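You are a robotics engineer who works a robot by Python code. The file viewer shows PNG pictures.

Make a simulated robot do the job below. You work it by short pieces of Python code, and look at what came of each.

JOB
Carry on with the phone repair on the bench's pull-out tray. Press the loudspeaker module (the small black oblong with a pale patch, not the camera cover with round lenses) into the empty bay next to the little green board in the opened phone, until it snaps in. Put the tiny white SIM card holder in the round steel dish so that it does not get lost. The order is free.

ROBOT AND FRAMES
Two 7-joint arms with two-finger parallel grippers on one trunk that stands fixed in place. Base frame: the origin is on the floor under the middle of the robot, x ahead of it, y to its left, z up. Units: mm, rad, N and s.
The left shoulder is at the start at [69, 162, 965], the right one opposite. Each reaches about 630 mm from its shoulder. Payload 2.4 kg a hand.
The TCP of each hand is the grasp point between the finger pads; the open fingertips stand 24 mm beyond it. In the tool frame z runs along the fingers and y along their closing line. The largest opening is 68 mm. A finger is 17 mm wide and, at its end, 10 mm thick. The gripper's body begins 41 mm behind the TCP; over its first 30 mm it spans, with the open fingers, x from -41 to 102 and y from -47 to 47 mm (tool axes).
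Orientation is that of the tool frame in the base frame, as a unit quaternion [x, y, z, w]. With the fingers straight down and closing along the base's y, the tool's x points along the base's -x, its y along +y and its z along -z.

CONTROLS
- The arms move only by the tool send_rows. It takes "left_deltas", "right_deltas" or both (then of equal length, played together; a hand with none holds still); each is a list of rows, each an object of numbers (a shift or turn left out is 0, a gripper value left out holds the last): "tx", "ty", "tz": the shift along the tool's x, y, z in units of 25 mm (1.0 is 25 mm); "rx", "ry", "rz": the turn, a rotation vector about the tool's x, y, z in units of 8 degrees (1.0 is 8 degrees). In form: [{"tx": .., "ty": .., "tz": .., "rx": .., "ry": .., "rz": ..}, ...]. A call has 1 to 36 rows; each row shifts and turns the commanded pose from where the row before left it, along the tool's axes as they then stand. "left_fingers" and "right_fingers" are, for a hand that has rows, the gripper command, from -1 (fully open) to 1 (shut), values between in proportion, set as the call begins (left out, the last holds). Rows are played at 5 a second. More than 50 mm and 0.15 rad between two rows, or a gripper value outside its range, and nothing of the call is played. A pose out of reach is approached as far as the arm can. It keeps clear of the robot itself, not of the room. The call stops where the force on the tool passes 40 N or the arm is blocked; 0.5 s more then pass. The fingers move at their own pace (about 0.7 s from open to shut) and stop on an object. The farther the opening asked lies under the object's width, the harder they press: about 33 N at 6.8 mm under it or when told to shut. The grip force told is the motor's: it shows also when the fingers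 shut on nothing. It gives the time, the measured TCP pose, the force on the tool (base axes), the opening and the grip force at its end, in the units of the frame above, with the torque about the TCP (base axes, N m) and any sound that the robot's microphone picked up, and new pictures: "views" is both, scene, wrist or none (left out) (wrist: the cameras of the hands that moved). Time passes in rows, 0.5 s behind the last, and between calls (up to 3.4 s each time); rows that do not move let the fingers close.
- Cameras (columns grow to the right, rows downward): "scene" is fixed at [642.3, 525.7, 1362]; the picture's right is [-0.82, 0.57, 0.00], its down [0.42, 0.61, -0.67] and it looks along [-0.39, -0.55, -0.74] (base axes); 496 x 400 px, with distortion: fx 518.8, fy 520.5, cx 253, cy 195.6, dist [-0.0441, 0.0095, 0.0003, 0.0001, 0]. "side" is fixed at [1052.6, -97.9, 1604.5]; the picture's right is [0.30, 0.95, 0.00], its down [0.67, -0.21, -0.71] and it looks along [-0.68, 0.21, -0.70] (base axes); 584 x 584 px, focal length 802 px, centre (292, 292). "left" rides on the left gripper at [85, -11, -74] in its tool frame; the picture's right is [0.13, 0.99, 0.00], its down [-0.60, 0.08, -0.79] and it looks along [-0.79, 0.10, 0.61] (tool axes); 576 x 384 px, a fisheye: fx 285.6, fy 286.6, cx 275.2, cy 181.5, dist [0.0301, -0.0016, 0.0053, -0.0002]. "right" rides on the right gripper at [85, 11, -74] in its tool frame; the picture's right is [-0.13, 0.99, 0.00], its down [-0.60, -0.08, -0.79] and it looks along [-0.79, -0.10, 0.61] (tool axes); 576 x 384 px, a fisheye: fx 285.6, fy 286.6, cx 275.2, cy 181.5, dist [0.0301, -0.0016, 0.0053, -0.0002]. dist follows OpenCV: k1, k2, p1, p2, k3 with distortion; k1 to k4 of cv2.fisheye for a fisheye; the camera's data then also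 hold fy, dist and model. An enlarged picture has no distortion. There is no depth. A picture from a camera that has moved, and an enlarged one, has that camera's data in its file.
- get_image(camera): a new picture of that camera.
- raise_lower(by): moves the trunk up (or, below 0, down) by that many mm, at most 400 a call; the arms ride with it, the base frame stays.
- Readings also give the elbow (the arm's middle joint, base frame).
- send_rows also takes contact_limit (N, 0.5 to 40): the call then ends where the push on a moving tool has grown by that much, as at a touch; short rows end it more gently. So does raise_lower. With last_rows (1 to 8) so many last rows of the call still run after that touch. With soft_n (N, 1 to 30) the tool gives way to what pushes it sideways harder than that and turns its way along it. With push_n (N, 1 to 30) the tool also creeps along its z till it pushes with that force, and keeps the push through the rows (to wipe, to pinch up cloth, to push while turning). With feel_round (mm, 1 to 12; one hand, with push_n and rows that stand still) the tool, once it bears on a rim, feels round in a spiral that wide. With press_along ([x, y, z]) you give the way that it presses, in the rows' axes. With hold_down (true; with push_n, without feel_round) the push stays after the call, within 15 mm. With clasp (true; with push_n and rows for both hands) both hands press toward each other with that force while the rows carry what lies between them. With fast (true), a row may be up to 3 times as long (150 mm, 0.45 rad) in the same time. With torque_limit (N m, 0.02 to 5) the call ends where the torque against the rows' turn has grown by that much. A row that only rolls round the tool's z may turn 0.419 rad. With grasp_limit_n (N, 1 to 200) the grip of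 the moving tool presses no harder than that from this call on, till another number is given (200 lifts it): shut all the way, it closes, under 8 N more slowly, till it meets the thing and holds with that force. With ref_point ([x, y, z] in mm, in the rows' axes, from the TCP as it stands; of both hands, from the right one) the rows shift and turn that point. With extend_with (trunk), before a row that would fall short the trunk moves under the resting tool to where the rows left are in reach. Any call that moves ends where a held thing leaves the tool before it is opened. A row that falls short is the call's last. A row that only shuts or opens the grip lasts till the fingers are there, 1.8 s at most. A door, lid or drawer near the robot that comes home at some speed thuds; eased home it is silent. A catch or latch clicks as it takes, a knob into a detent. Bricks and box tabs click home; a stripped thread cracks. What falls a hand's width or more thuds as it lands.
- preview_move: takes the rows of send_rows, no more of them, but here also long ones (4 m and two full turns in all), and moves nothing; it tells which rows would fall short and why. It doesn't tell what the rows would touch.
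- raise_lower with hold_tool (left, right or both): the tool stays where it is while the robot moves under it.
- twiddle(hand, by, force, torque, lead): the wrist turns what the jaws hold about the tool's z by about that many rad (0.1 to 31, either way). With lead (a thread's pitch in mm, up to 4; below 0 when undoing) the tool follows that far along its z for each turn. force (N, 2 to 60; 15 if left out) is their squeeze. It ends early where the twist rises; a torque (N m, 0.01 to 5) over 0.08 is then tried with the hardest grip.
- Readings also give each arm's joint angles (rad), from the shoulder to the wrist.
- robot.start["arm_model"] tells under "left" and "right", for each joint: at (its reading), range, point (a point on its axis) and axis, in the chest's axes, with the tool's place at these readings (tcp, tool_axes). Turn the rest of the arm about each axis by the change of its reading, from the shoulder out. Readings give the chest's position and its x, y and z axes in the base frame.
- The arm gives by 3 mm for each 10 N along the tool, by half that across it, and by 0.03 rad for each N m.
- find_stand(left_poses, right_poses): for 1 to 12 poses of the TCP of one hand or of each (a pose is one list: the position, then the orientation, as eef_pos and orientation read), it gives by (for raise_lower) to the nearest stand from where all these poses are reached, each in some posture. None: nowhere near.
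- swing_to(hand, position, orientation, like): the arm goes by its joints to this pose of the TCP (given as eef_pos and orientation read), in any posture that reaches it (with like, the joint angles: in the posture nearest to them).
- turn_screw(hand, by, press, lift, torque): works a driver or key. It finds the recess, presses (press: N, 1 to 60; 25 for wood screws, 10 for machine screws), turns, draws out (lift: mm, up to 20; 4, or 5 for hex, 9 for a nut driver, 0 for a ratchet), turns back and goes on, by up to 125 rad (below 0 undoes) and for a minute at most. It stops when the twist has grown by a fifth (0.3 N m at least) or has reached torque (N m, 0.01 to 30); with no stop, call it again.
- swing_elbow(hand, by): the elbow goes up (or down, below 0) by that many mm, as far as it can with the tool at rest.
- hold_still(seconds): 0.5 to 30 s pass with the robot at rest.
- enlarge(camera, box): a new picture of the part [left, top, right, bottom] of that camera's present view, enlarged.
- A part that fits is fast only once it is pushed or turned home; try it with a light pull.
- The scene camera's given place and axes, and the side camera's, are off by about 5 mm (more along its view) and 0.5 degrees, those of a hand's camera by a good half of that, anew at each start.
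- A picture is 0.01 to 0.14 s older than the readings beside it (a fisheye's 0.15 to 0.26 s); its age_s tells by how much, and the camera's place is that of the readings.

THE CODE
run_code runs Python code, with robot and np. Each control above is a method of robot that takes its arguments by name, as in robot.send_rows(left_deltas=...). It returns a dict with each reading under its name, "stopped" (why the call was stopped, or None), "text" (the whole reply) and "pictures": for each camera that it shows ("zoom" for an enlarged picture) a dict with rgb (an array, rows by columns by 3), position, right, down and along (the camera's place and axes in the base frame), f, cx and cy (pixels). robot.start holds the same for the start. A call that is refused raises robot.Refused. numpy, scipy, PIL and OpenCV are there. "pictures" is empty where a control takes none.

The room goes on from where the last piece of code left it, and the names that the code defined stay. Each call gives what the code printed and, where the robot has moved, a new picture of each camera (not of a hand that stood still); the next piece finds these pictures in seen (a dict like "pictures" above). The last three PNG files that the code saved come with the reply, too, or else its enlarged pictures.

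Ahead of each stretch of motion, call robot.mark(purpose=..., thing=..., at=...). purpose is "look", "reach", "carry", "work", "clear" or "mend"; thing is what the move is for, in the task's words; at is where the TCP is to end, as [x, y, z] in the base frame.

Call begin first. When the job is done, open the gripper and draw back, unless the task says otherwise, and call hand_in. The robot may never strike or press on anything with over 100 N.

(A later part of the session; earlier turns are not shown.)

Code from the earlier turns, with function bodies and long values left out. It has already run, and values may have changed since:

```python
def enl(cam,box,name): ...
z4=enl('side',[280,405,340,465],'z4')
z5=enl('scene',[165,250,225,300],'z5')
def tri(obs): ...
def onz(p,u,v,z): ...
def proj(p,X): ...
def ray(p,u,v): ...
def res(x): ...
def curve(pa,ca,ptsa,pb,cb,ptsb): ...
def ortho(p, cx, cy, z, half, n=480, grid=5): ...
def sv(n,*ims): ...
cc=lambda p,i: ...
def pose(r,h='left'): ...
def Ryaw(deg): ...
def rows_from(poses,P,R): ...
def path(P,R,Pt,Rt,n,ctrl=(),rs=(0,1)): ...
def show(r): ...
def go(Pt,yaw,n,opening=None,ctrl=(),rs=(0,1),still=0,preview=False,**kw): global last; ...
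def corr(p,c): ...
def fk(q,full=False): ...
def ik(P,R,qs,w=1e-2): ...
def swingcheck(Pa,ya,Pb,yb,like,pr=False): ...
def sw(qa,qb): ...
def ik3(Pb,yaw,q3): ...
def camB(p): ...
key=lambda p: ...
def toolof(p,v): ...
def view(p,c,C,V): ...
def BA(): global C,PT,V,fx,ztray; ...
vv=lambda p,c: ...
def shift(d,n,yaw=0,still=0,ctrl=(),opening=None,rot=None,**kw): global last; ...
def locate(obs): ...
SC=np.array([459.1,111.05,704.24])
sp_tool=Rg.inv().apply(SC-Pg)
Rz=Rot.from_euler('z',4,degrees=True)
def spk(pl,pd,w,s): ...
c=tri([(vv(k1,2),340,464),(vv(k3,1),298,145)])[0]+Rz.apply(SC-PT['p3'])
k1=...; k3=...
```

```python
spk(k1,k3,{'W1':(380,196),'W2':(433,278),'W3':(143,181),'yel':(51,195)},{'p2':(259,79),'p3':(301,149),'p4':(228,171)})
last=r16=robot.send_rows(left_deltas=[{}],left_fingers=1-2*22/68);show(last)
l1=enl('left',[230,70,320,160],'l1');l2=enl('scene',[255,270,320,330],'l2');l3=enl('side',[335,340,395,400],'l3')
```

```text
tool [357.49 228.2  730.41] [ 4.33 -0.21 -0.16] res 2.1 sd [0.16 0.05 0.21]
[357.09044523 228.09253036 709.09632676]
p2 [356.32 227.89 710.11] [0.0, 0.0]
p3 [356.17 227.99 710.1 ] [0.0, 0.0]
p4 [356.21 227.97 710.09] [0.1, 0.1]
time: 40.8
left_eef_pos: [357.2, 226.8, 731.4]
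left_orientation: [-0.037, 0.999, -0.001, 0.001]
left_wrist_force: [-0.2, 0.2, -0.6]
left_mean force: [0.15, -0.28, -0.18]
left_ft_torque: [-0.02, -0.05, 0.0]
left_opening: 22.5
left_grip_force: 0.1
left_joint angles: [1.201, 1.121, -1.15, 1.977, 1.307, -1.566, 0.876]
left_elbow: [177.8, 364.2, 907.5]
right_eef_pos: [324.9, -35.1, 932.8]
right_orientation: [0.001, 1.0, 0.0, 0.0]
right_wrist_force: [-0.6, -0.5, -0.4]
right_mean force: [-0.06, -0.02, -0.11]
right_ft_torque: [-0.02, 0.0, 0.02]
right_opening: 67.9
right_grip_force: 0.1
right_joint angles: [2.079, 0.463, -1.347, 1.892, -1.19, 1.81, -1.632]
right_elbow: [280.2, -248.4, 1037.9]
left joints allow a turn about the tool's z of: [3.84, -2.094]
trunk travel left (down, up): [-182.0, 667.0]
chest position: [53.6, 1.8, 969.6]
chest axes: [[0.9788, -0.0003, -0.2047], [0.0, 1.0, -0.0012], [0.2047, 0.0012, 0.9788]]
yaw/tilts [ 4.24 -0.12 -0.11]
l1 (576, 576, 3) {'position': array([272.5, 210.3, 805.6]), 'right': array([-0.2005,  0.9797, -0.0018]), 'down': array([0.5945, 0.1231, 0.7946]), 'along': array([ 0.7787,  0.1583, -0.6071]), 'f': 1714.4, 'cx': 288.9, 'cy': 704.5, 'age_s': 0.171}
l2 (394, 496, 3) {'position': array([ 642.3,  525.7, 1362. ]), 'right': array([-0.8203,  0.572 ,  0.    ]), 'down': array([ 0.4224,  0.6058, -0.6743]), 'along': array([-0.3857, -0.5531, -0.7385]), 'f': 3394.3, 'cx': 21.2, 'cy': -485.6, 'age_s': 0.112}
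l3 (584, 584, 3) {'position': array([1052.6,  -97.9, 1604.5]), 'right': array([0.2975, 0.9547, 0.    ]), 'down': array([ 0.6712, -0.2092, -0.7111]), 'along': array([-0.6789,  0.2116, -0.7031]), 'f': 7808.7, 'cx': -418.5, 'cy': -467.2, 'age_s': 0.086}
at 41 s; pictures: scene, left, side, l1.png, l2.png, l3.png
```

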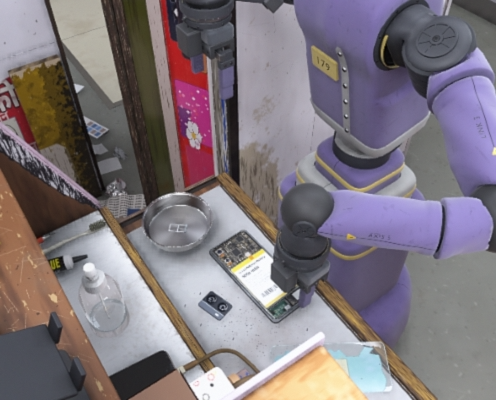

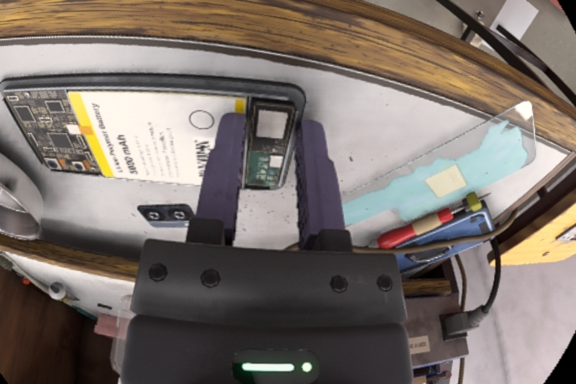

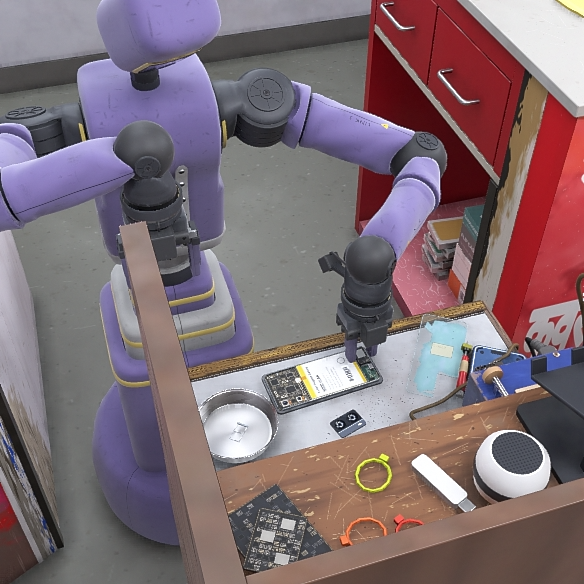

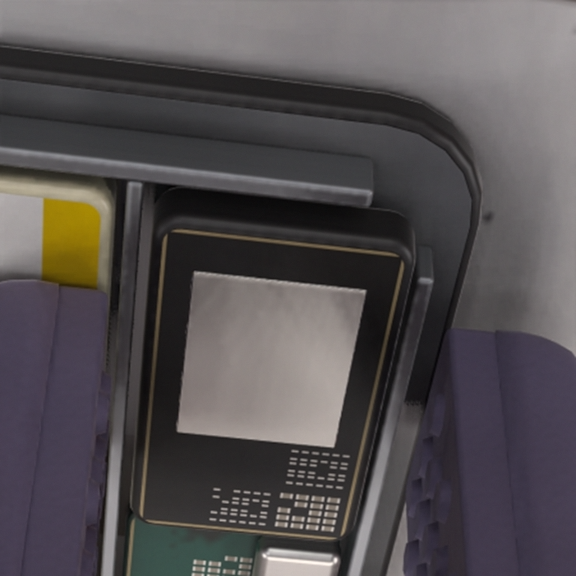

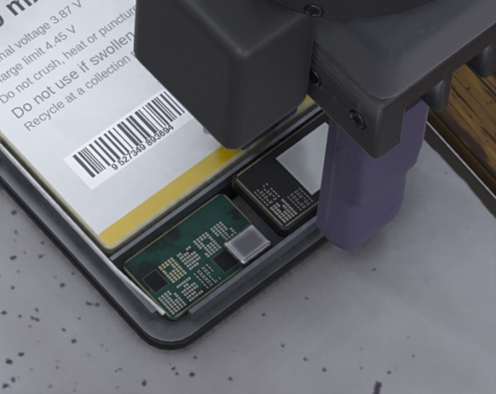

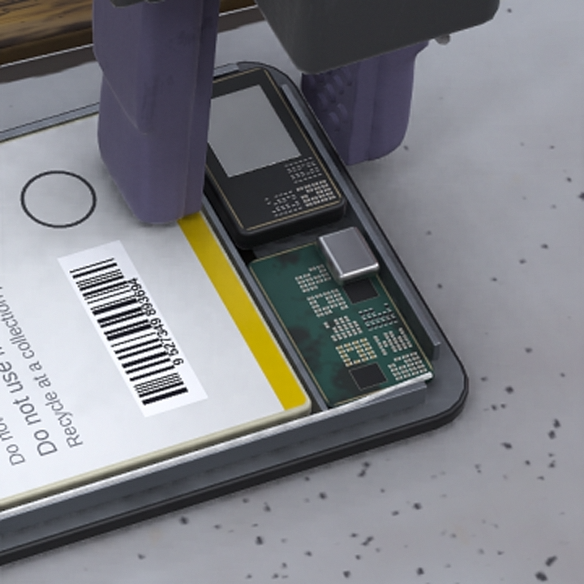

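```python
def spk2(pl,pd,w,H,s):
    Pt,Rt=locate([(pl,PT[k],*uv) for k,uv in w.items()])
    for k,uv in s.items():
        a=tri([(vv(pl,2),*H[k]),(vv(pd,1),*uv)]);print(k,(a[0]+Rz.apply(SC-PT[k])).round(2),a[1])
spk2(l1,l3,{'W1':(371,200),'W2':(425,282),'W3':(134,184),'yel':(43,198)},{'p2':(365,290),'p3':(335,447),'p4':(177,431)},{'p2':(258,85),'p3':(300,156),'p4':(227,178)})
robot.mark(purpose='work',thing='press the loudspeaker module into the bay',at=[357,228,730])
r17=shift([0,0,5.5],2)
last=r18=robot.send_rows(left_deltas=[{}],left_fingers=1,grasp_limit_n=20);show(last)
m1=enl('left',[230,70,320,160],'m1');m2=enl('scene',[255,270,320,330],'m2');m3=enl('side',[335,340,395,400],'m3')
```

```text
tool [357.21 228.77 730.27] [ 4.38 -0.14 -0.26] res 2.8 sd [0.16 0.05 0.2 ]
p2 [355.92 227.99 708.31] [0.0, 0.0]
p3 [355.87 228.19 708.2 ] [0.1, 0.1]
p4 [355.91 228.17 708.19] [0.2, 0.2]
{'stopped': None, 'time': 41.5, 'left_eef_pos': [356.6, 226.9, 736.5], 'left_orientation': [-0.035, 0.999, 0.0, 0.002], 'left_wrist_force': [0.9, 0.4, -0.6], 'left_ft_torque': [-0.01, -0.02, -0.04], 'left_opening': 22.5, 'left_grip_force': 0.1, 'left_joint angles': [1.211, 1.126, -1.143, 1.981, 1.318, -1.58, 0.876], 'left_elbow': [179.0, 366.6, 907.9], "left joints allow a turn about the tool's z of": [3.84, -2.094]}
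[]
time: 42.7
left_eef_pos: [356.2, 227.2, 736.8]
left_orientation: [-0.036, 0.999, -0.002, 0.0]
left_wrist_force: [-0.3, -0.3, -0.5]
left_mean force: [0.0, 0.03, -0.15]
left_ft_torque: [-0.02, 0.02, -0.01]
left_opening: 0.1
left_grip_force: 12.9
left_joint angles: [1.211, 1.127, -1.141, 1.979, 1.325, -1.58, 0.873]
left_elbow: [179.0, 366.6, 907.9]
right_eef_pos: [324.8, -35.0, 932.8]
right_orientation: [0.001, 1.0, 0.0, 0.0]
right_wrist_force: [0.5, -0.2, -0.6]
right_mean force: [-0.01, 0.09, -0.12]
right_ft_torque: [0.01, -0.01, 0.01]
right_opening: 67.9
right_grip_force: 0.1
right_joint angles: [2.079, 0.463, -1.347, 1.892, -1.19, 1.81, -1.632]
right_elbow: [280.2, -248.4, 1037.9]
left joints allow a turn about the tool's z of: [3.84, -2.094]
trunk travel left (down, up): [-182.0, 667.0]
chest position: [53.6, 1.8, 969.6]
chest axes: [[0.9788, -0.0003, -0.2047], [0.0, 1.0, -0.0012], [0.2047, 0.0012, 0.9788]]
yaw/tilts [ 4.13 -0.01 -0.23]
m1 (576, 576, 3) {'position': array([271.4, 211.9, 810.5]), 'right': array([-0.2001,  0.9798, -0.0045]), 'down': array([0.5983, 0.1258, 0.7914]), 'along': array([ 0.7758,  0.1558, -0.6114]), 'f': 1714.4, 'cx': 288.9, 'cy': 704.5, 'age_s': 0.184}
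m2 (394, 496, 3) {'position': array([ 642.3,  525.7, 1362. ]), 'right': array([-0.8203,  0.572 ,  0.    ]), 'down': array([ 0.4224,  0.6058, -0.6743]), 'along': array([-0.3857, -0.5531, -0.7385]), 'f': 3394.3, 'cx': 21.2, 'cy': -485.6, 'age_s': 0.091}
m3 (584, 584, 3) {'position': array([1052.6,  -97.9, 1604.5]), 'right': array([0.2975, 0.9547, 0.    ]), 'down': array([ 0.6712, -0.2092, -0.7111]), 'along': array([-0.6789,  0.2116, -0.7031]), 'f': 7808.7, 'cx': -418.5, 'cy': -467.2, 'age_s': 0.066}
at 43 s; pictures: scene, left, side, m1.png, m2.png, m3.png
```

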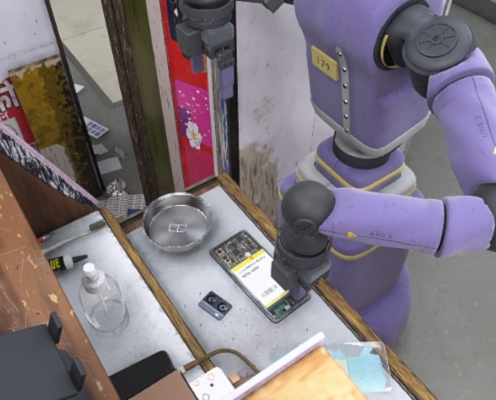

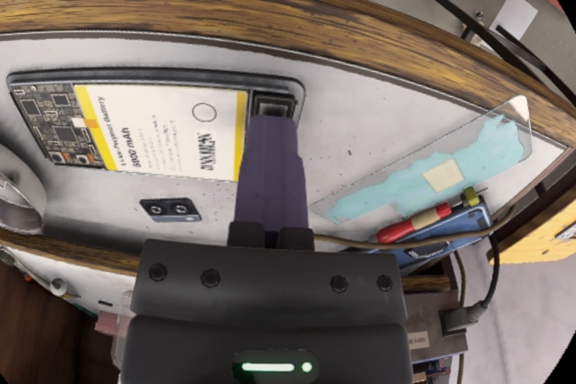

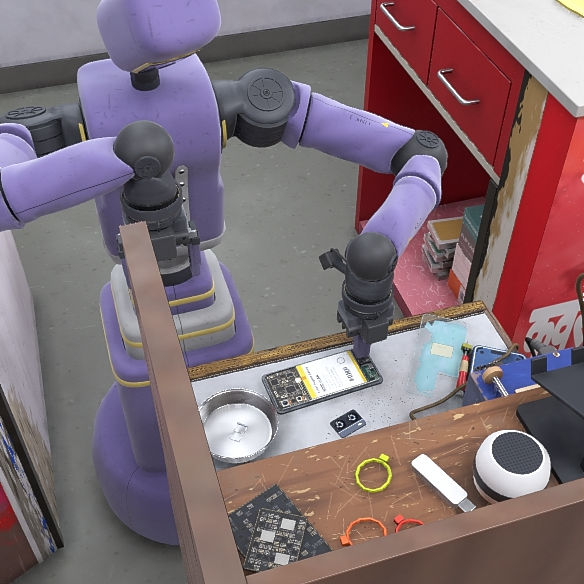

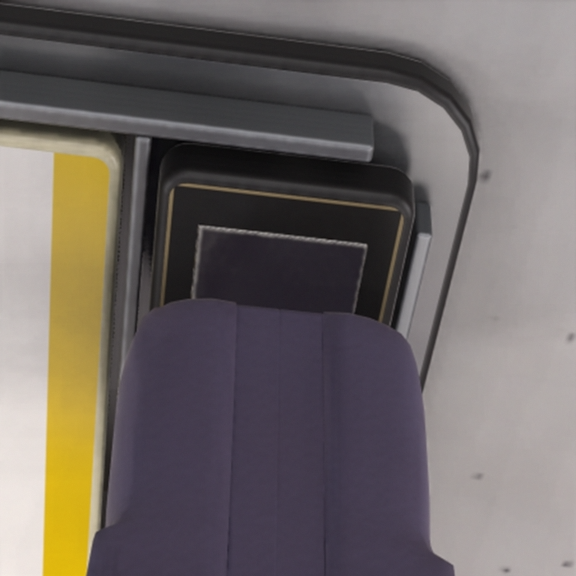

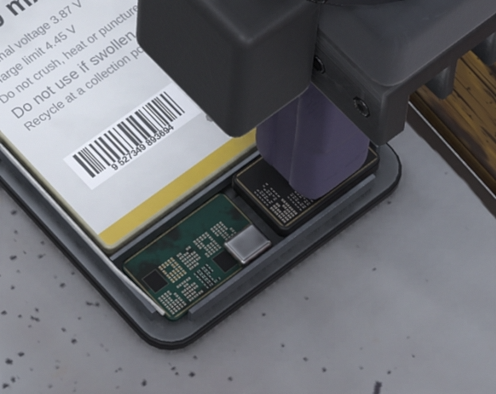

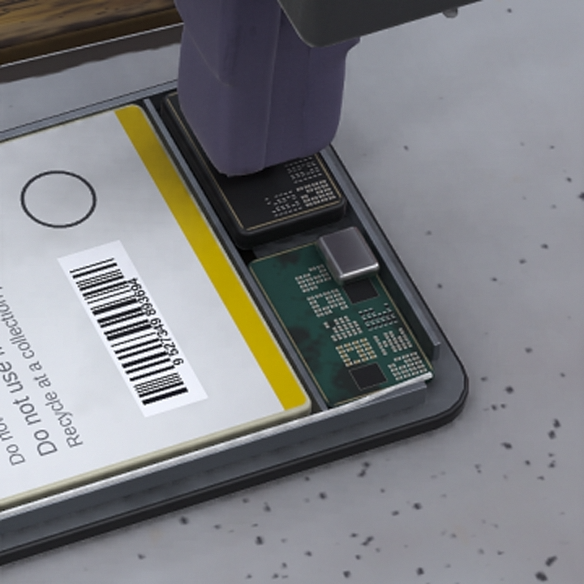

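```python
last=r19=robot.send_rows(left_deltas=[{'tz':1.5/25}]*2+[{'tz':0.7/25}]*11,contact_limit=14);show(last)
n1=enl('left',[230,70,320,160],'n1');n2=enl('scene',[255,270,320,330],'n2');n3=enl('side',[335,340,395,400],'n3')
```

```text
time: 46.0
left_eef_pos: [356.9, 227.6, 731.7]
left_orientation: [-0.037, 0.999, -0.002, 0.001]
left_wrist_force: [0.7, 0.4, 0.7]
left_ft_torque: [0.01, -0.02, 0.0]
left_opening: 0.1
left_grip_force: 12.5
left_joint angles: [1.196, 1.122, -1.145, 1.974, 1.307, -1.562, 0.871]
left_elbow: [179.5, 370.7, 906.8]
right_eef_pos: [324.8, -35.0, 932.9]
right_orientation: [0.001, 1.0, 0.0, 0.001]
right_wrist_force: [0.4, -0.2, 0.4]
right_ft_torque: [-0.04, 0.02, 0.02]
right_opening: 67.9
right_grip_force: 0.1
right_joint angles: [2.08, 0.463, -1.347, 1.892, -1.189, 1.81, -1.632]
right_elbow: [280.4, -246.6, 1039.0]
left joints allow a turn about the tool's z of: [3.84, -2.094]
trunk travel left (down, up): [-182.0, 667.0]
chest position: [53.6, 1.7, 969.5]
chest axes: [[0.9788, -0.0003, -0.2047], [0.0001, 1.0, -0.0011], [0.2047, 0.0011, 0.9788]]
heard: snap
stopped in row 13 (left hand): the force on the tool changed by as much as was asked; the commanded pose now lies on the row's line, as far along as the tool got
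yaw/tilts [ 4.24 -0.12 -0.22]
n1 (576, 576, 3) {'position': array([271.7, 210.9, 805.2]), 'right': array([-0.2   ,  0.9797, -0.0056]), 'down': array([0.595 , 0.1261, 0.7938]), 'along': array([ 0.7784,  0.1554, -0.6082]), 'f': 1714.4, 'cx': 288.9, 'cy': 704.5, 'age_s': 0.169}
n2 (394, 496, 3) {'position': array([ 642.3,  525.7, 1362. ]), 'right': array([-0.8203,  0.572 ,  0.    ]), 'down': array([ 0.4224,  0.6058, -0.6743]), 'along': array([-0.3857, -0.5531, -0.7385]), 'f': 3394.3, 'cx': 21.2, 'cy': -485.6, 'age_s': 0.11}
n3 (584, 584, 3) {'position': array([1052.6,  -97.9, 1604.5]), 'right': array([0.2975, 0.9547, 0.    ]), 'down': array([ 0.6712, -0.2092, -0.7111]), 'along': array([-0.6789,  0.2116, -0.7031]), 'f': 7808.7, 'cx': -418.5, 'cy': -467.2, 'age_s': 0.085}
at 46 s; pictures: scene, left, side, n1.png, n2.png, n3.png
```

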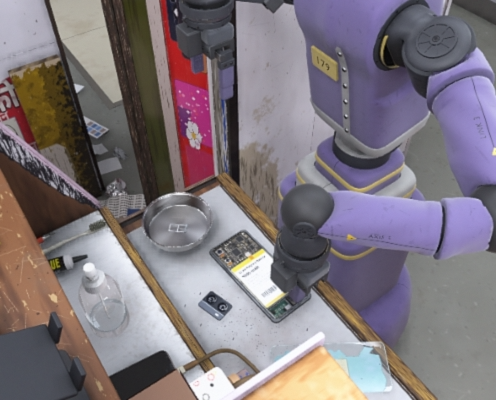

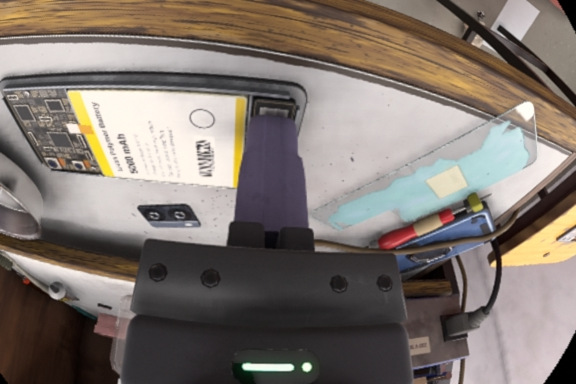

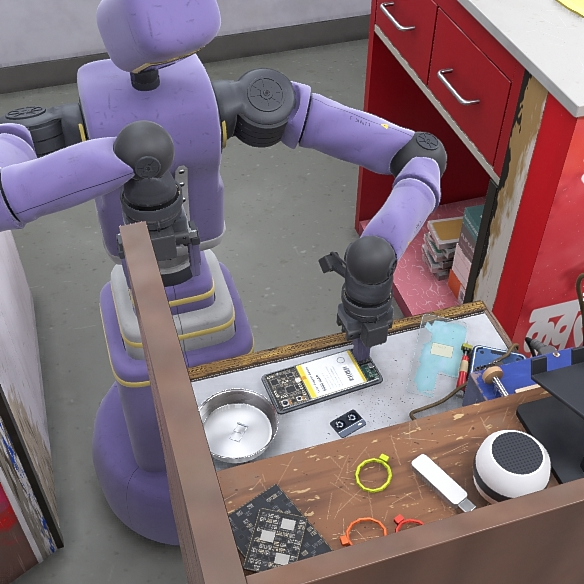

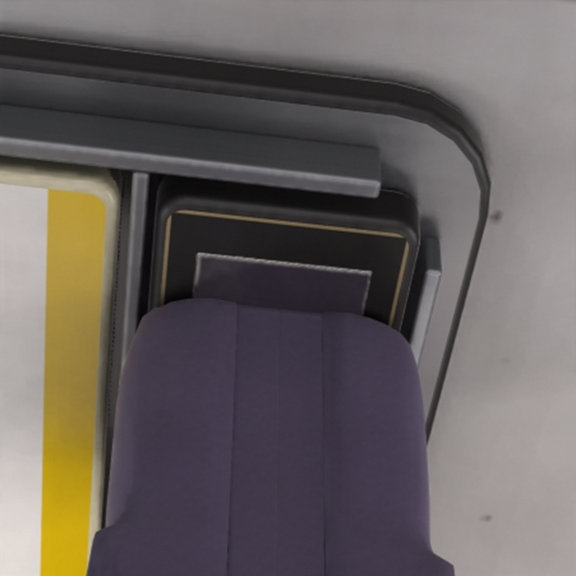

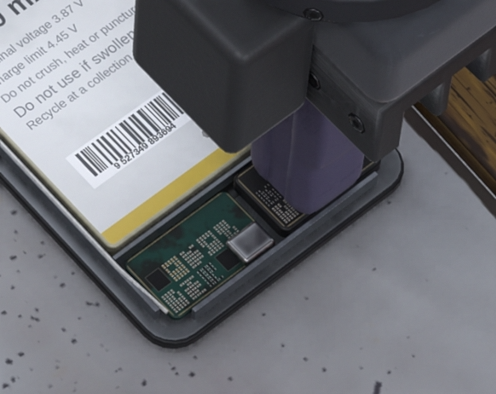

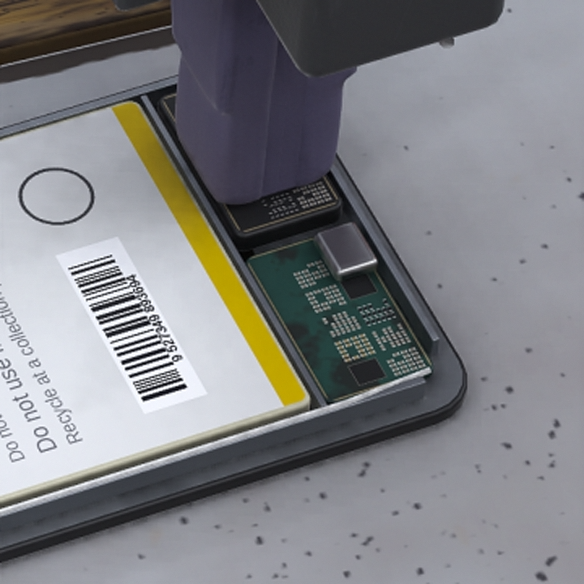

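```python
robot.mark(purpose='clear',thing='loudspeaker module',at=[340,255,840])
shift([0,0,15],2)
o1=enl('left',[230,60,320,150],'o1_');o3=enl('side',[335,340,395,400],'o3_')
shift([-17,27,93],6,opening=68)
p1=enl('scene',[255,270,320,330],'p1');p2=enl('side',[335,340,395,400],'p2');p3=enl('scene',[130,180,330,380],'p3')
```

```text
{'stopped': None, 'time': 46.7, 'left_eef_pos': [355.7, 226.5, 746.5], 'left_orientation': [-0.037, 0.999, -0.002, 0.001], 'left_wrist_force': [-0.5, 0.4, 0.3], 'left_ft_torque': [-0.02, -0.05, -0.02], 'left_opening': 0.1, 'left_grip_force': 12.8, 'left_joint angles': [1.225, 1.131, -1.122, 1.995, 1.34, -1.606, 0.881], 'left_elbow': [178.9, 368.6, 910.2], "left joints allow a turn about the tool's z of": [3.84, -2.094]}
[]
o1_ (576, 576, 3) {'position': array([270.3, 210.4, 821.5]), 'right': array([-0.2029,  0.9792, -0.0059]), 'down': array([0.5951, 0.1281, 0.7934]), 'along': array([ 0.7777,  0.1575, -0.6087]), 'f': 1685.3, 'cx': 289.3, 'cy': 761.8, 'age_s': 0.19}
o3_ (584, 584, 3) {'position': array([1052.6,  -97.9, 1604.5]), 'right': array([0.2975, 0.9547, 0.    ]), 'down': array([ 0.6712, -0.2092, -0.7111]), 'along': array([-0.6789,  0.2116, -0.7031]), 'f': 7808.7, 'cx': -418.5, 'cy': -467.2, 'age_s': 0.072}
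{'stopped': None, 'time': 48.3, 'left_eef_pos': [339.9, 253.6, 839.4], 'left_orientation': [-0.036, 0.999, 0.0, 0.0], 'left_wrist_force': [-0.3, 0.1, 0.2], 'left_ft_torque': [0.01, 0.02, 0.03], 'left_opening': 67.7, 'left_grip_force': 0.1, 'left_joint angles': [1.408, 1.241, -0.965, 2.051, 1.581, -1.854, 0.848], 'left_elbow': [166.3, 380.0, 943.3], "left joints allow a turn about the tool's z of": [3.84, -2.094]}
[]
p1 (394, 496, 3) {'position': array([ 642.3,  525.7, 1362. ]), 'right': array([-0.8203,  0.572 ,  0.    ]), 'down': array([ 0.4224,  0.6058, -0.6743]), 'along': array([-0.3857, -0.5531, -0.7385]), 'f': 3394.3, 'cx': 21.2, 'cy': -485.6, 'age_s': 0.1}
p2 (584, 584, 3) {'position': array([1052.6,  -97.9, 1604.5]), 'right': array([0.2975, 0.9547, 0.    ]), 'down': array([ 0.6712, -0.2092, -0.7111]), 'along': array([-0.6789,  0.2116, -0.7031]), 'f': 7808.7, 'cx': -418.5, 'cy': -467.2, 'age_s': 0.075}
p3 (394, 496, 3) {'position': array([ 642.3,  525.7, 1362. ]), 'right': array([-0.8203,  0.572 ,  0.    ]), 'down': array([ 0.4224,  0.6058, -0.6743]), 'along': array([-0.3857, -0.5531, -0.7385]), 'f': 1018.5, 'cx': 293.5, 'cy': 30.6, 'age_s': 0.1}
at 48 s; pictures: scene, left, side, p1.png, p2.png, p3.png
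```

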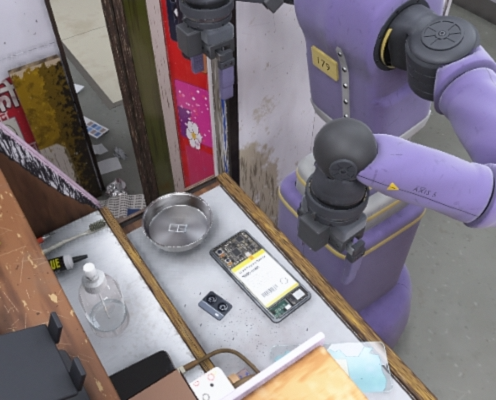

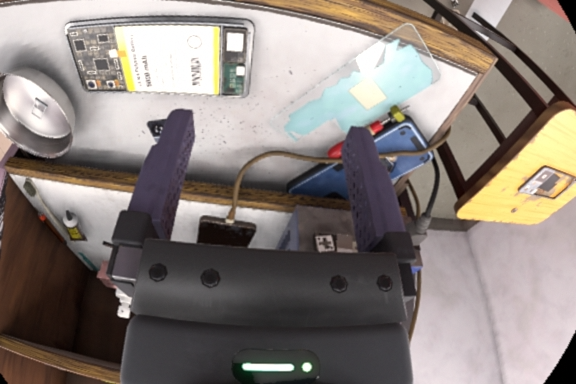

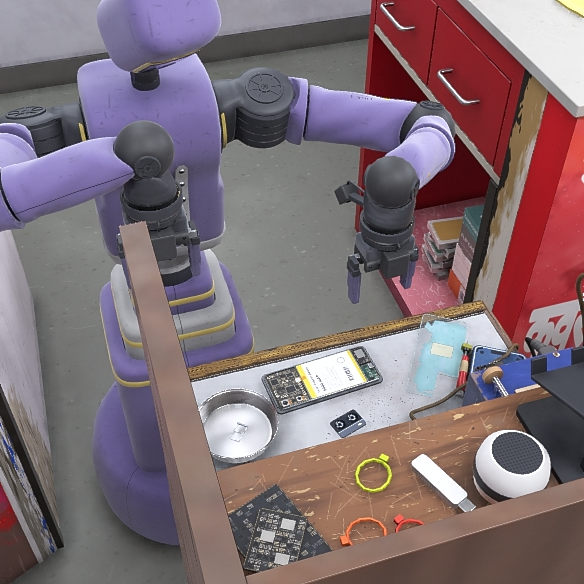

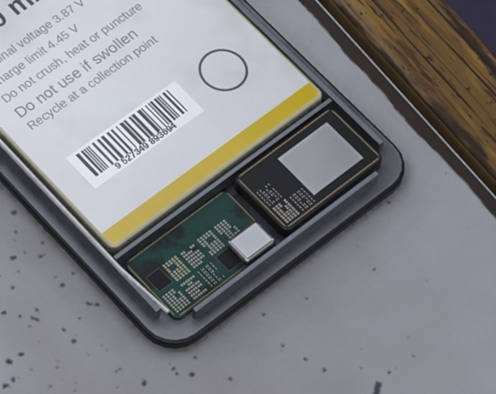

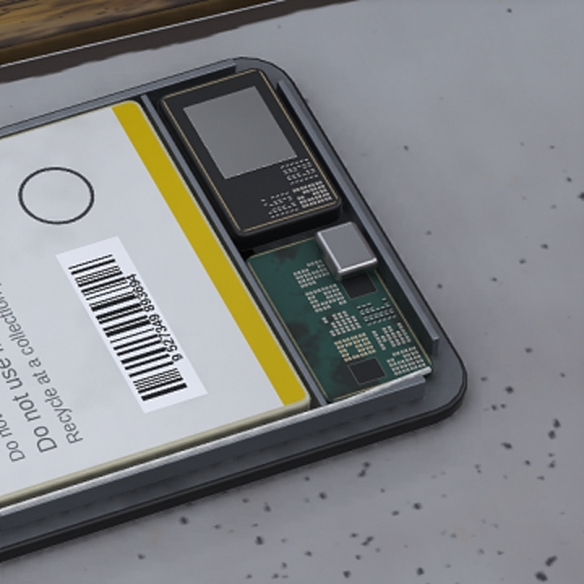

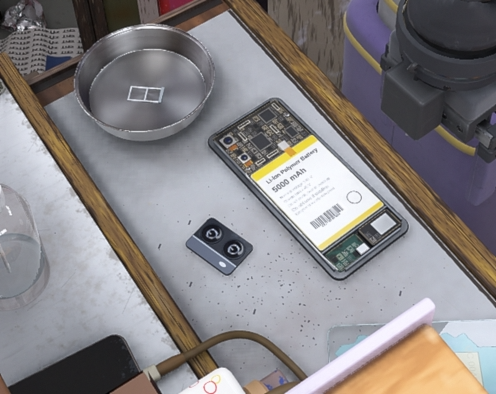

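```python
for a,b in[((183,108),(328,123)),((255,86),(363,158)),((297,157),(313,195)),((224,179),(279,159)),((56,196),(223,70))]:
    print(tri([(vv(p2,1),*a),(vv(p1,0),*b)]))
print('before press',tri([(vv(l3,1),227,178),(vv(l2,0),276,157)]))
p4=enl('left',[205,15,270,85],'p4')
```

```text
(array([344.5, 221.2, 706.9]), [0.0, 0.0])
(array([343.9, 232.9, 707.4]), [0.0, 0.0])
(array([358.9, 234. , 707.4]), [0.0, 0.0])
(array([359.2, 222.3, 706.8]), [0.1, 0.1])
(array([355.6, 196.9, 707.5]), [0.1, 0.1])
before press (array([360.2, 222.2, 708.3]), [0.2, 0.2])
p4 (576, 576, 3) {'position': array([254.9, 236.3, 913.6]), 'right': array([-0.201 ,  0.9796,  0.0006]), 'down': array([0.5965, 0.1218, 0.7933]), 'along': array([ 0.777 ,  0.1599, -0.6088]), 'f': 1839.2, 'cx': 562.7, 'cy': 1217.6, 'age_s': 0.193}
at 48 s; pictures: p4.png
```

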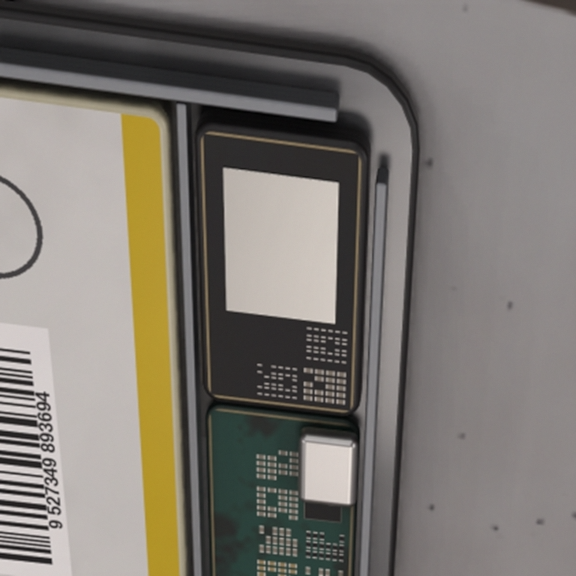

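```python
from scipy.ndimage import map_coordinates,gaussian_filter
def quad(p,cs):
    g=gaussian_filter(p['rgb'].astype(float).mean(2),.7);cs=np.array(cs,float)
    for it in range(2):
        L=[]
        for i in range(4):
            a,b=cs[i],cs[(i+1)%4];d=(b-a)/np.linalg.norm(b-a);n=np.array([-d[1],d[0]]);pts=[]
            for s in np.linspace(.15,.85,20):
                c=a+(b-a)*s;t=np.linspace(-3.5,3.5,57);q=c+t[:,None]*n;v=map_coordinates(g,[q[:,1],q[:,0]],order=1);w=np.gradient(v)**2;pts.append(c+n*(w@t)/w.sum())
            pts=np.array(pts);m=pts.mean(0);nn=np.linalg.svd(pts-m)[2][1];L.append(np.r_[nn,-nn@m])
        cs=np.array([(lambda x:x[:2]/x[2])(np.cross(L[i-1],L[i])) for i in range(4)])
    return cs
A=quad(p2,[(183,108),(255,86),(297,157),(224,179)]);B=quad(p1,[(328,123),(363,158),(313,195),(279,159)])
print(A.round(1),B.round(1))
for a,b in zip(A,B):print('now',tri([(vv(p2,1),*a),(vv(p1,0),*b)]))
A=quad(z4,[(190,216),(271,196),(304,281),(222,302)]);B=quad(z5,[(275,151),(307,193),(239,231),(207,186)])
for a,b in zip(A,B):print('on tray',tri([(vv(z4,1),*a),(vv(z5,0),*b)]))
sv('o1',ortho(vv(p1,0),356,228,707,22),ortho(vv(p2,1),356,228,707,22),ortho(vv(p4,2),356,228,707,22))
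p5=enl('right',[480,5,510,45],'p5')
```

```text
[[182.3 107.8]
 [254.3  85.6]
 [297.2 156.8]
 [224.2 178.6]] [[326.3 121.5]
 [363.2 157.3]
 [313.3 194.9]
 [277.1 158.1]]
now (array([344.8, 220.9, 707.5]), [0.0, 0.0])
now (array([343.8, 232.9, 707.4]), [0.0, 0.0])
now (array([358.9, 234.1, 707.5]), [0.0, 0.0])
now (array([359.7, 222.1, 707.4]), [0.0, 0.0])
on tray (array([448.2, 105. , 704.4]), [0.0, 0.0])
on tray (array([448.2, 116.9, 704.3]), [0.0, 0.0])
on tray (array([463.3, 117. , 704.3]), [0.1, 0.1])
on tray (array([463.2, 105. , 704.3]), [0.0, 0.0])
p5 (576, 576, 3) {'position': array([ 241.2,  -24.5, 1008.4]), 'right': array([ 0.1332,  0.9911, -0.0007]), 'down': array([ 0.6052, -0.0807,  0.7919]), 'along': array([ 0.7849, -0.1059, -0.6106]), 'f': 1904.3, 'cx': -1772.4, 'cy': 1755.9, 'age_s': 0.233}
at 48 s; pictures: o1.png, p5.png
```

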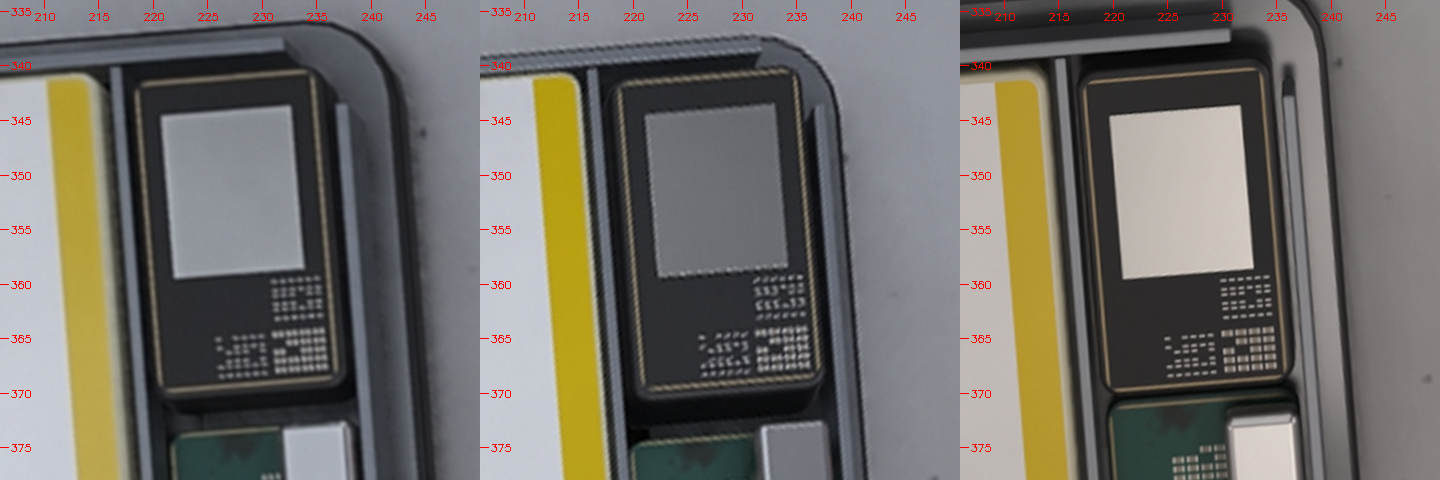

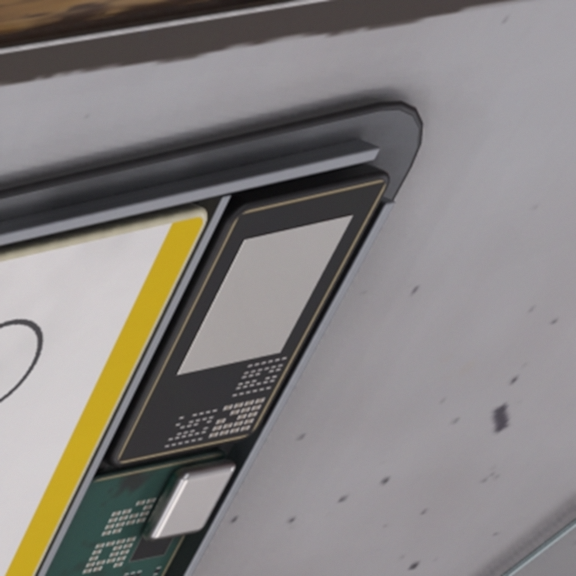

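Request:
hand_in()

```text
Handed in.
```

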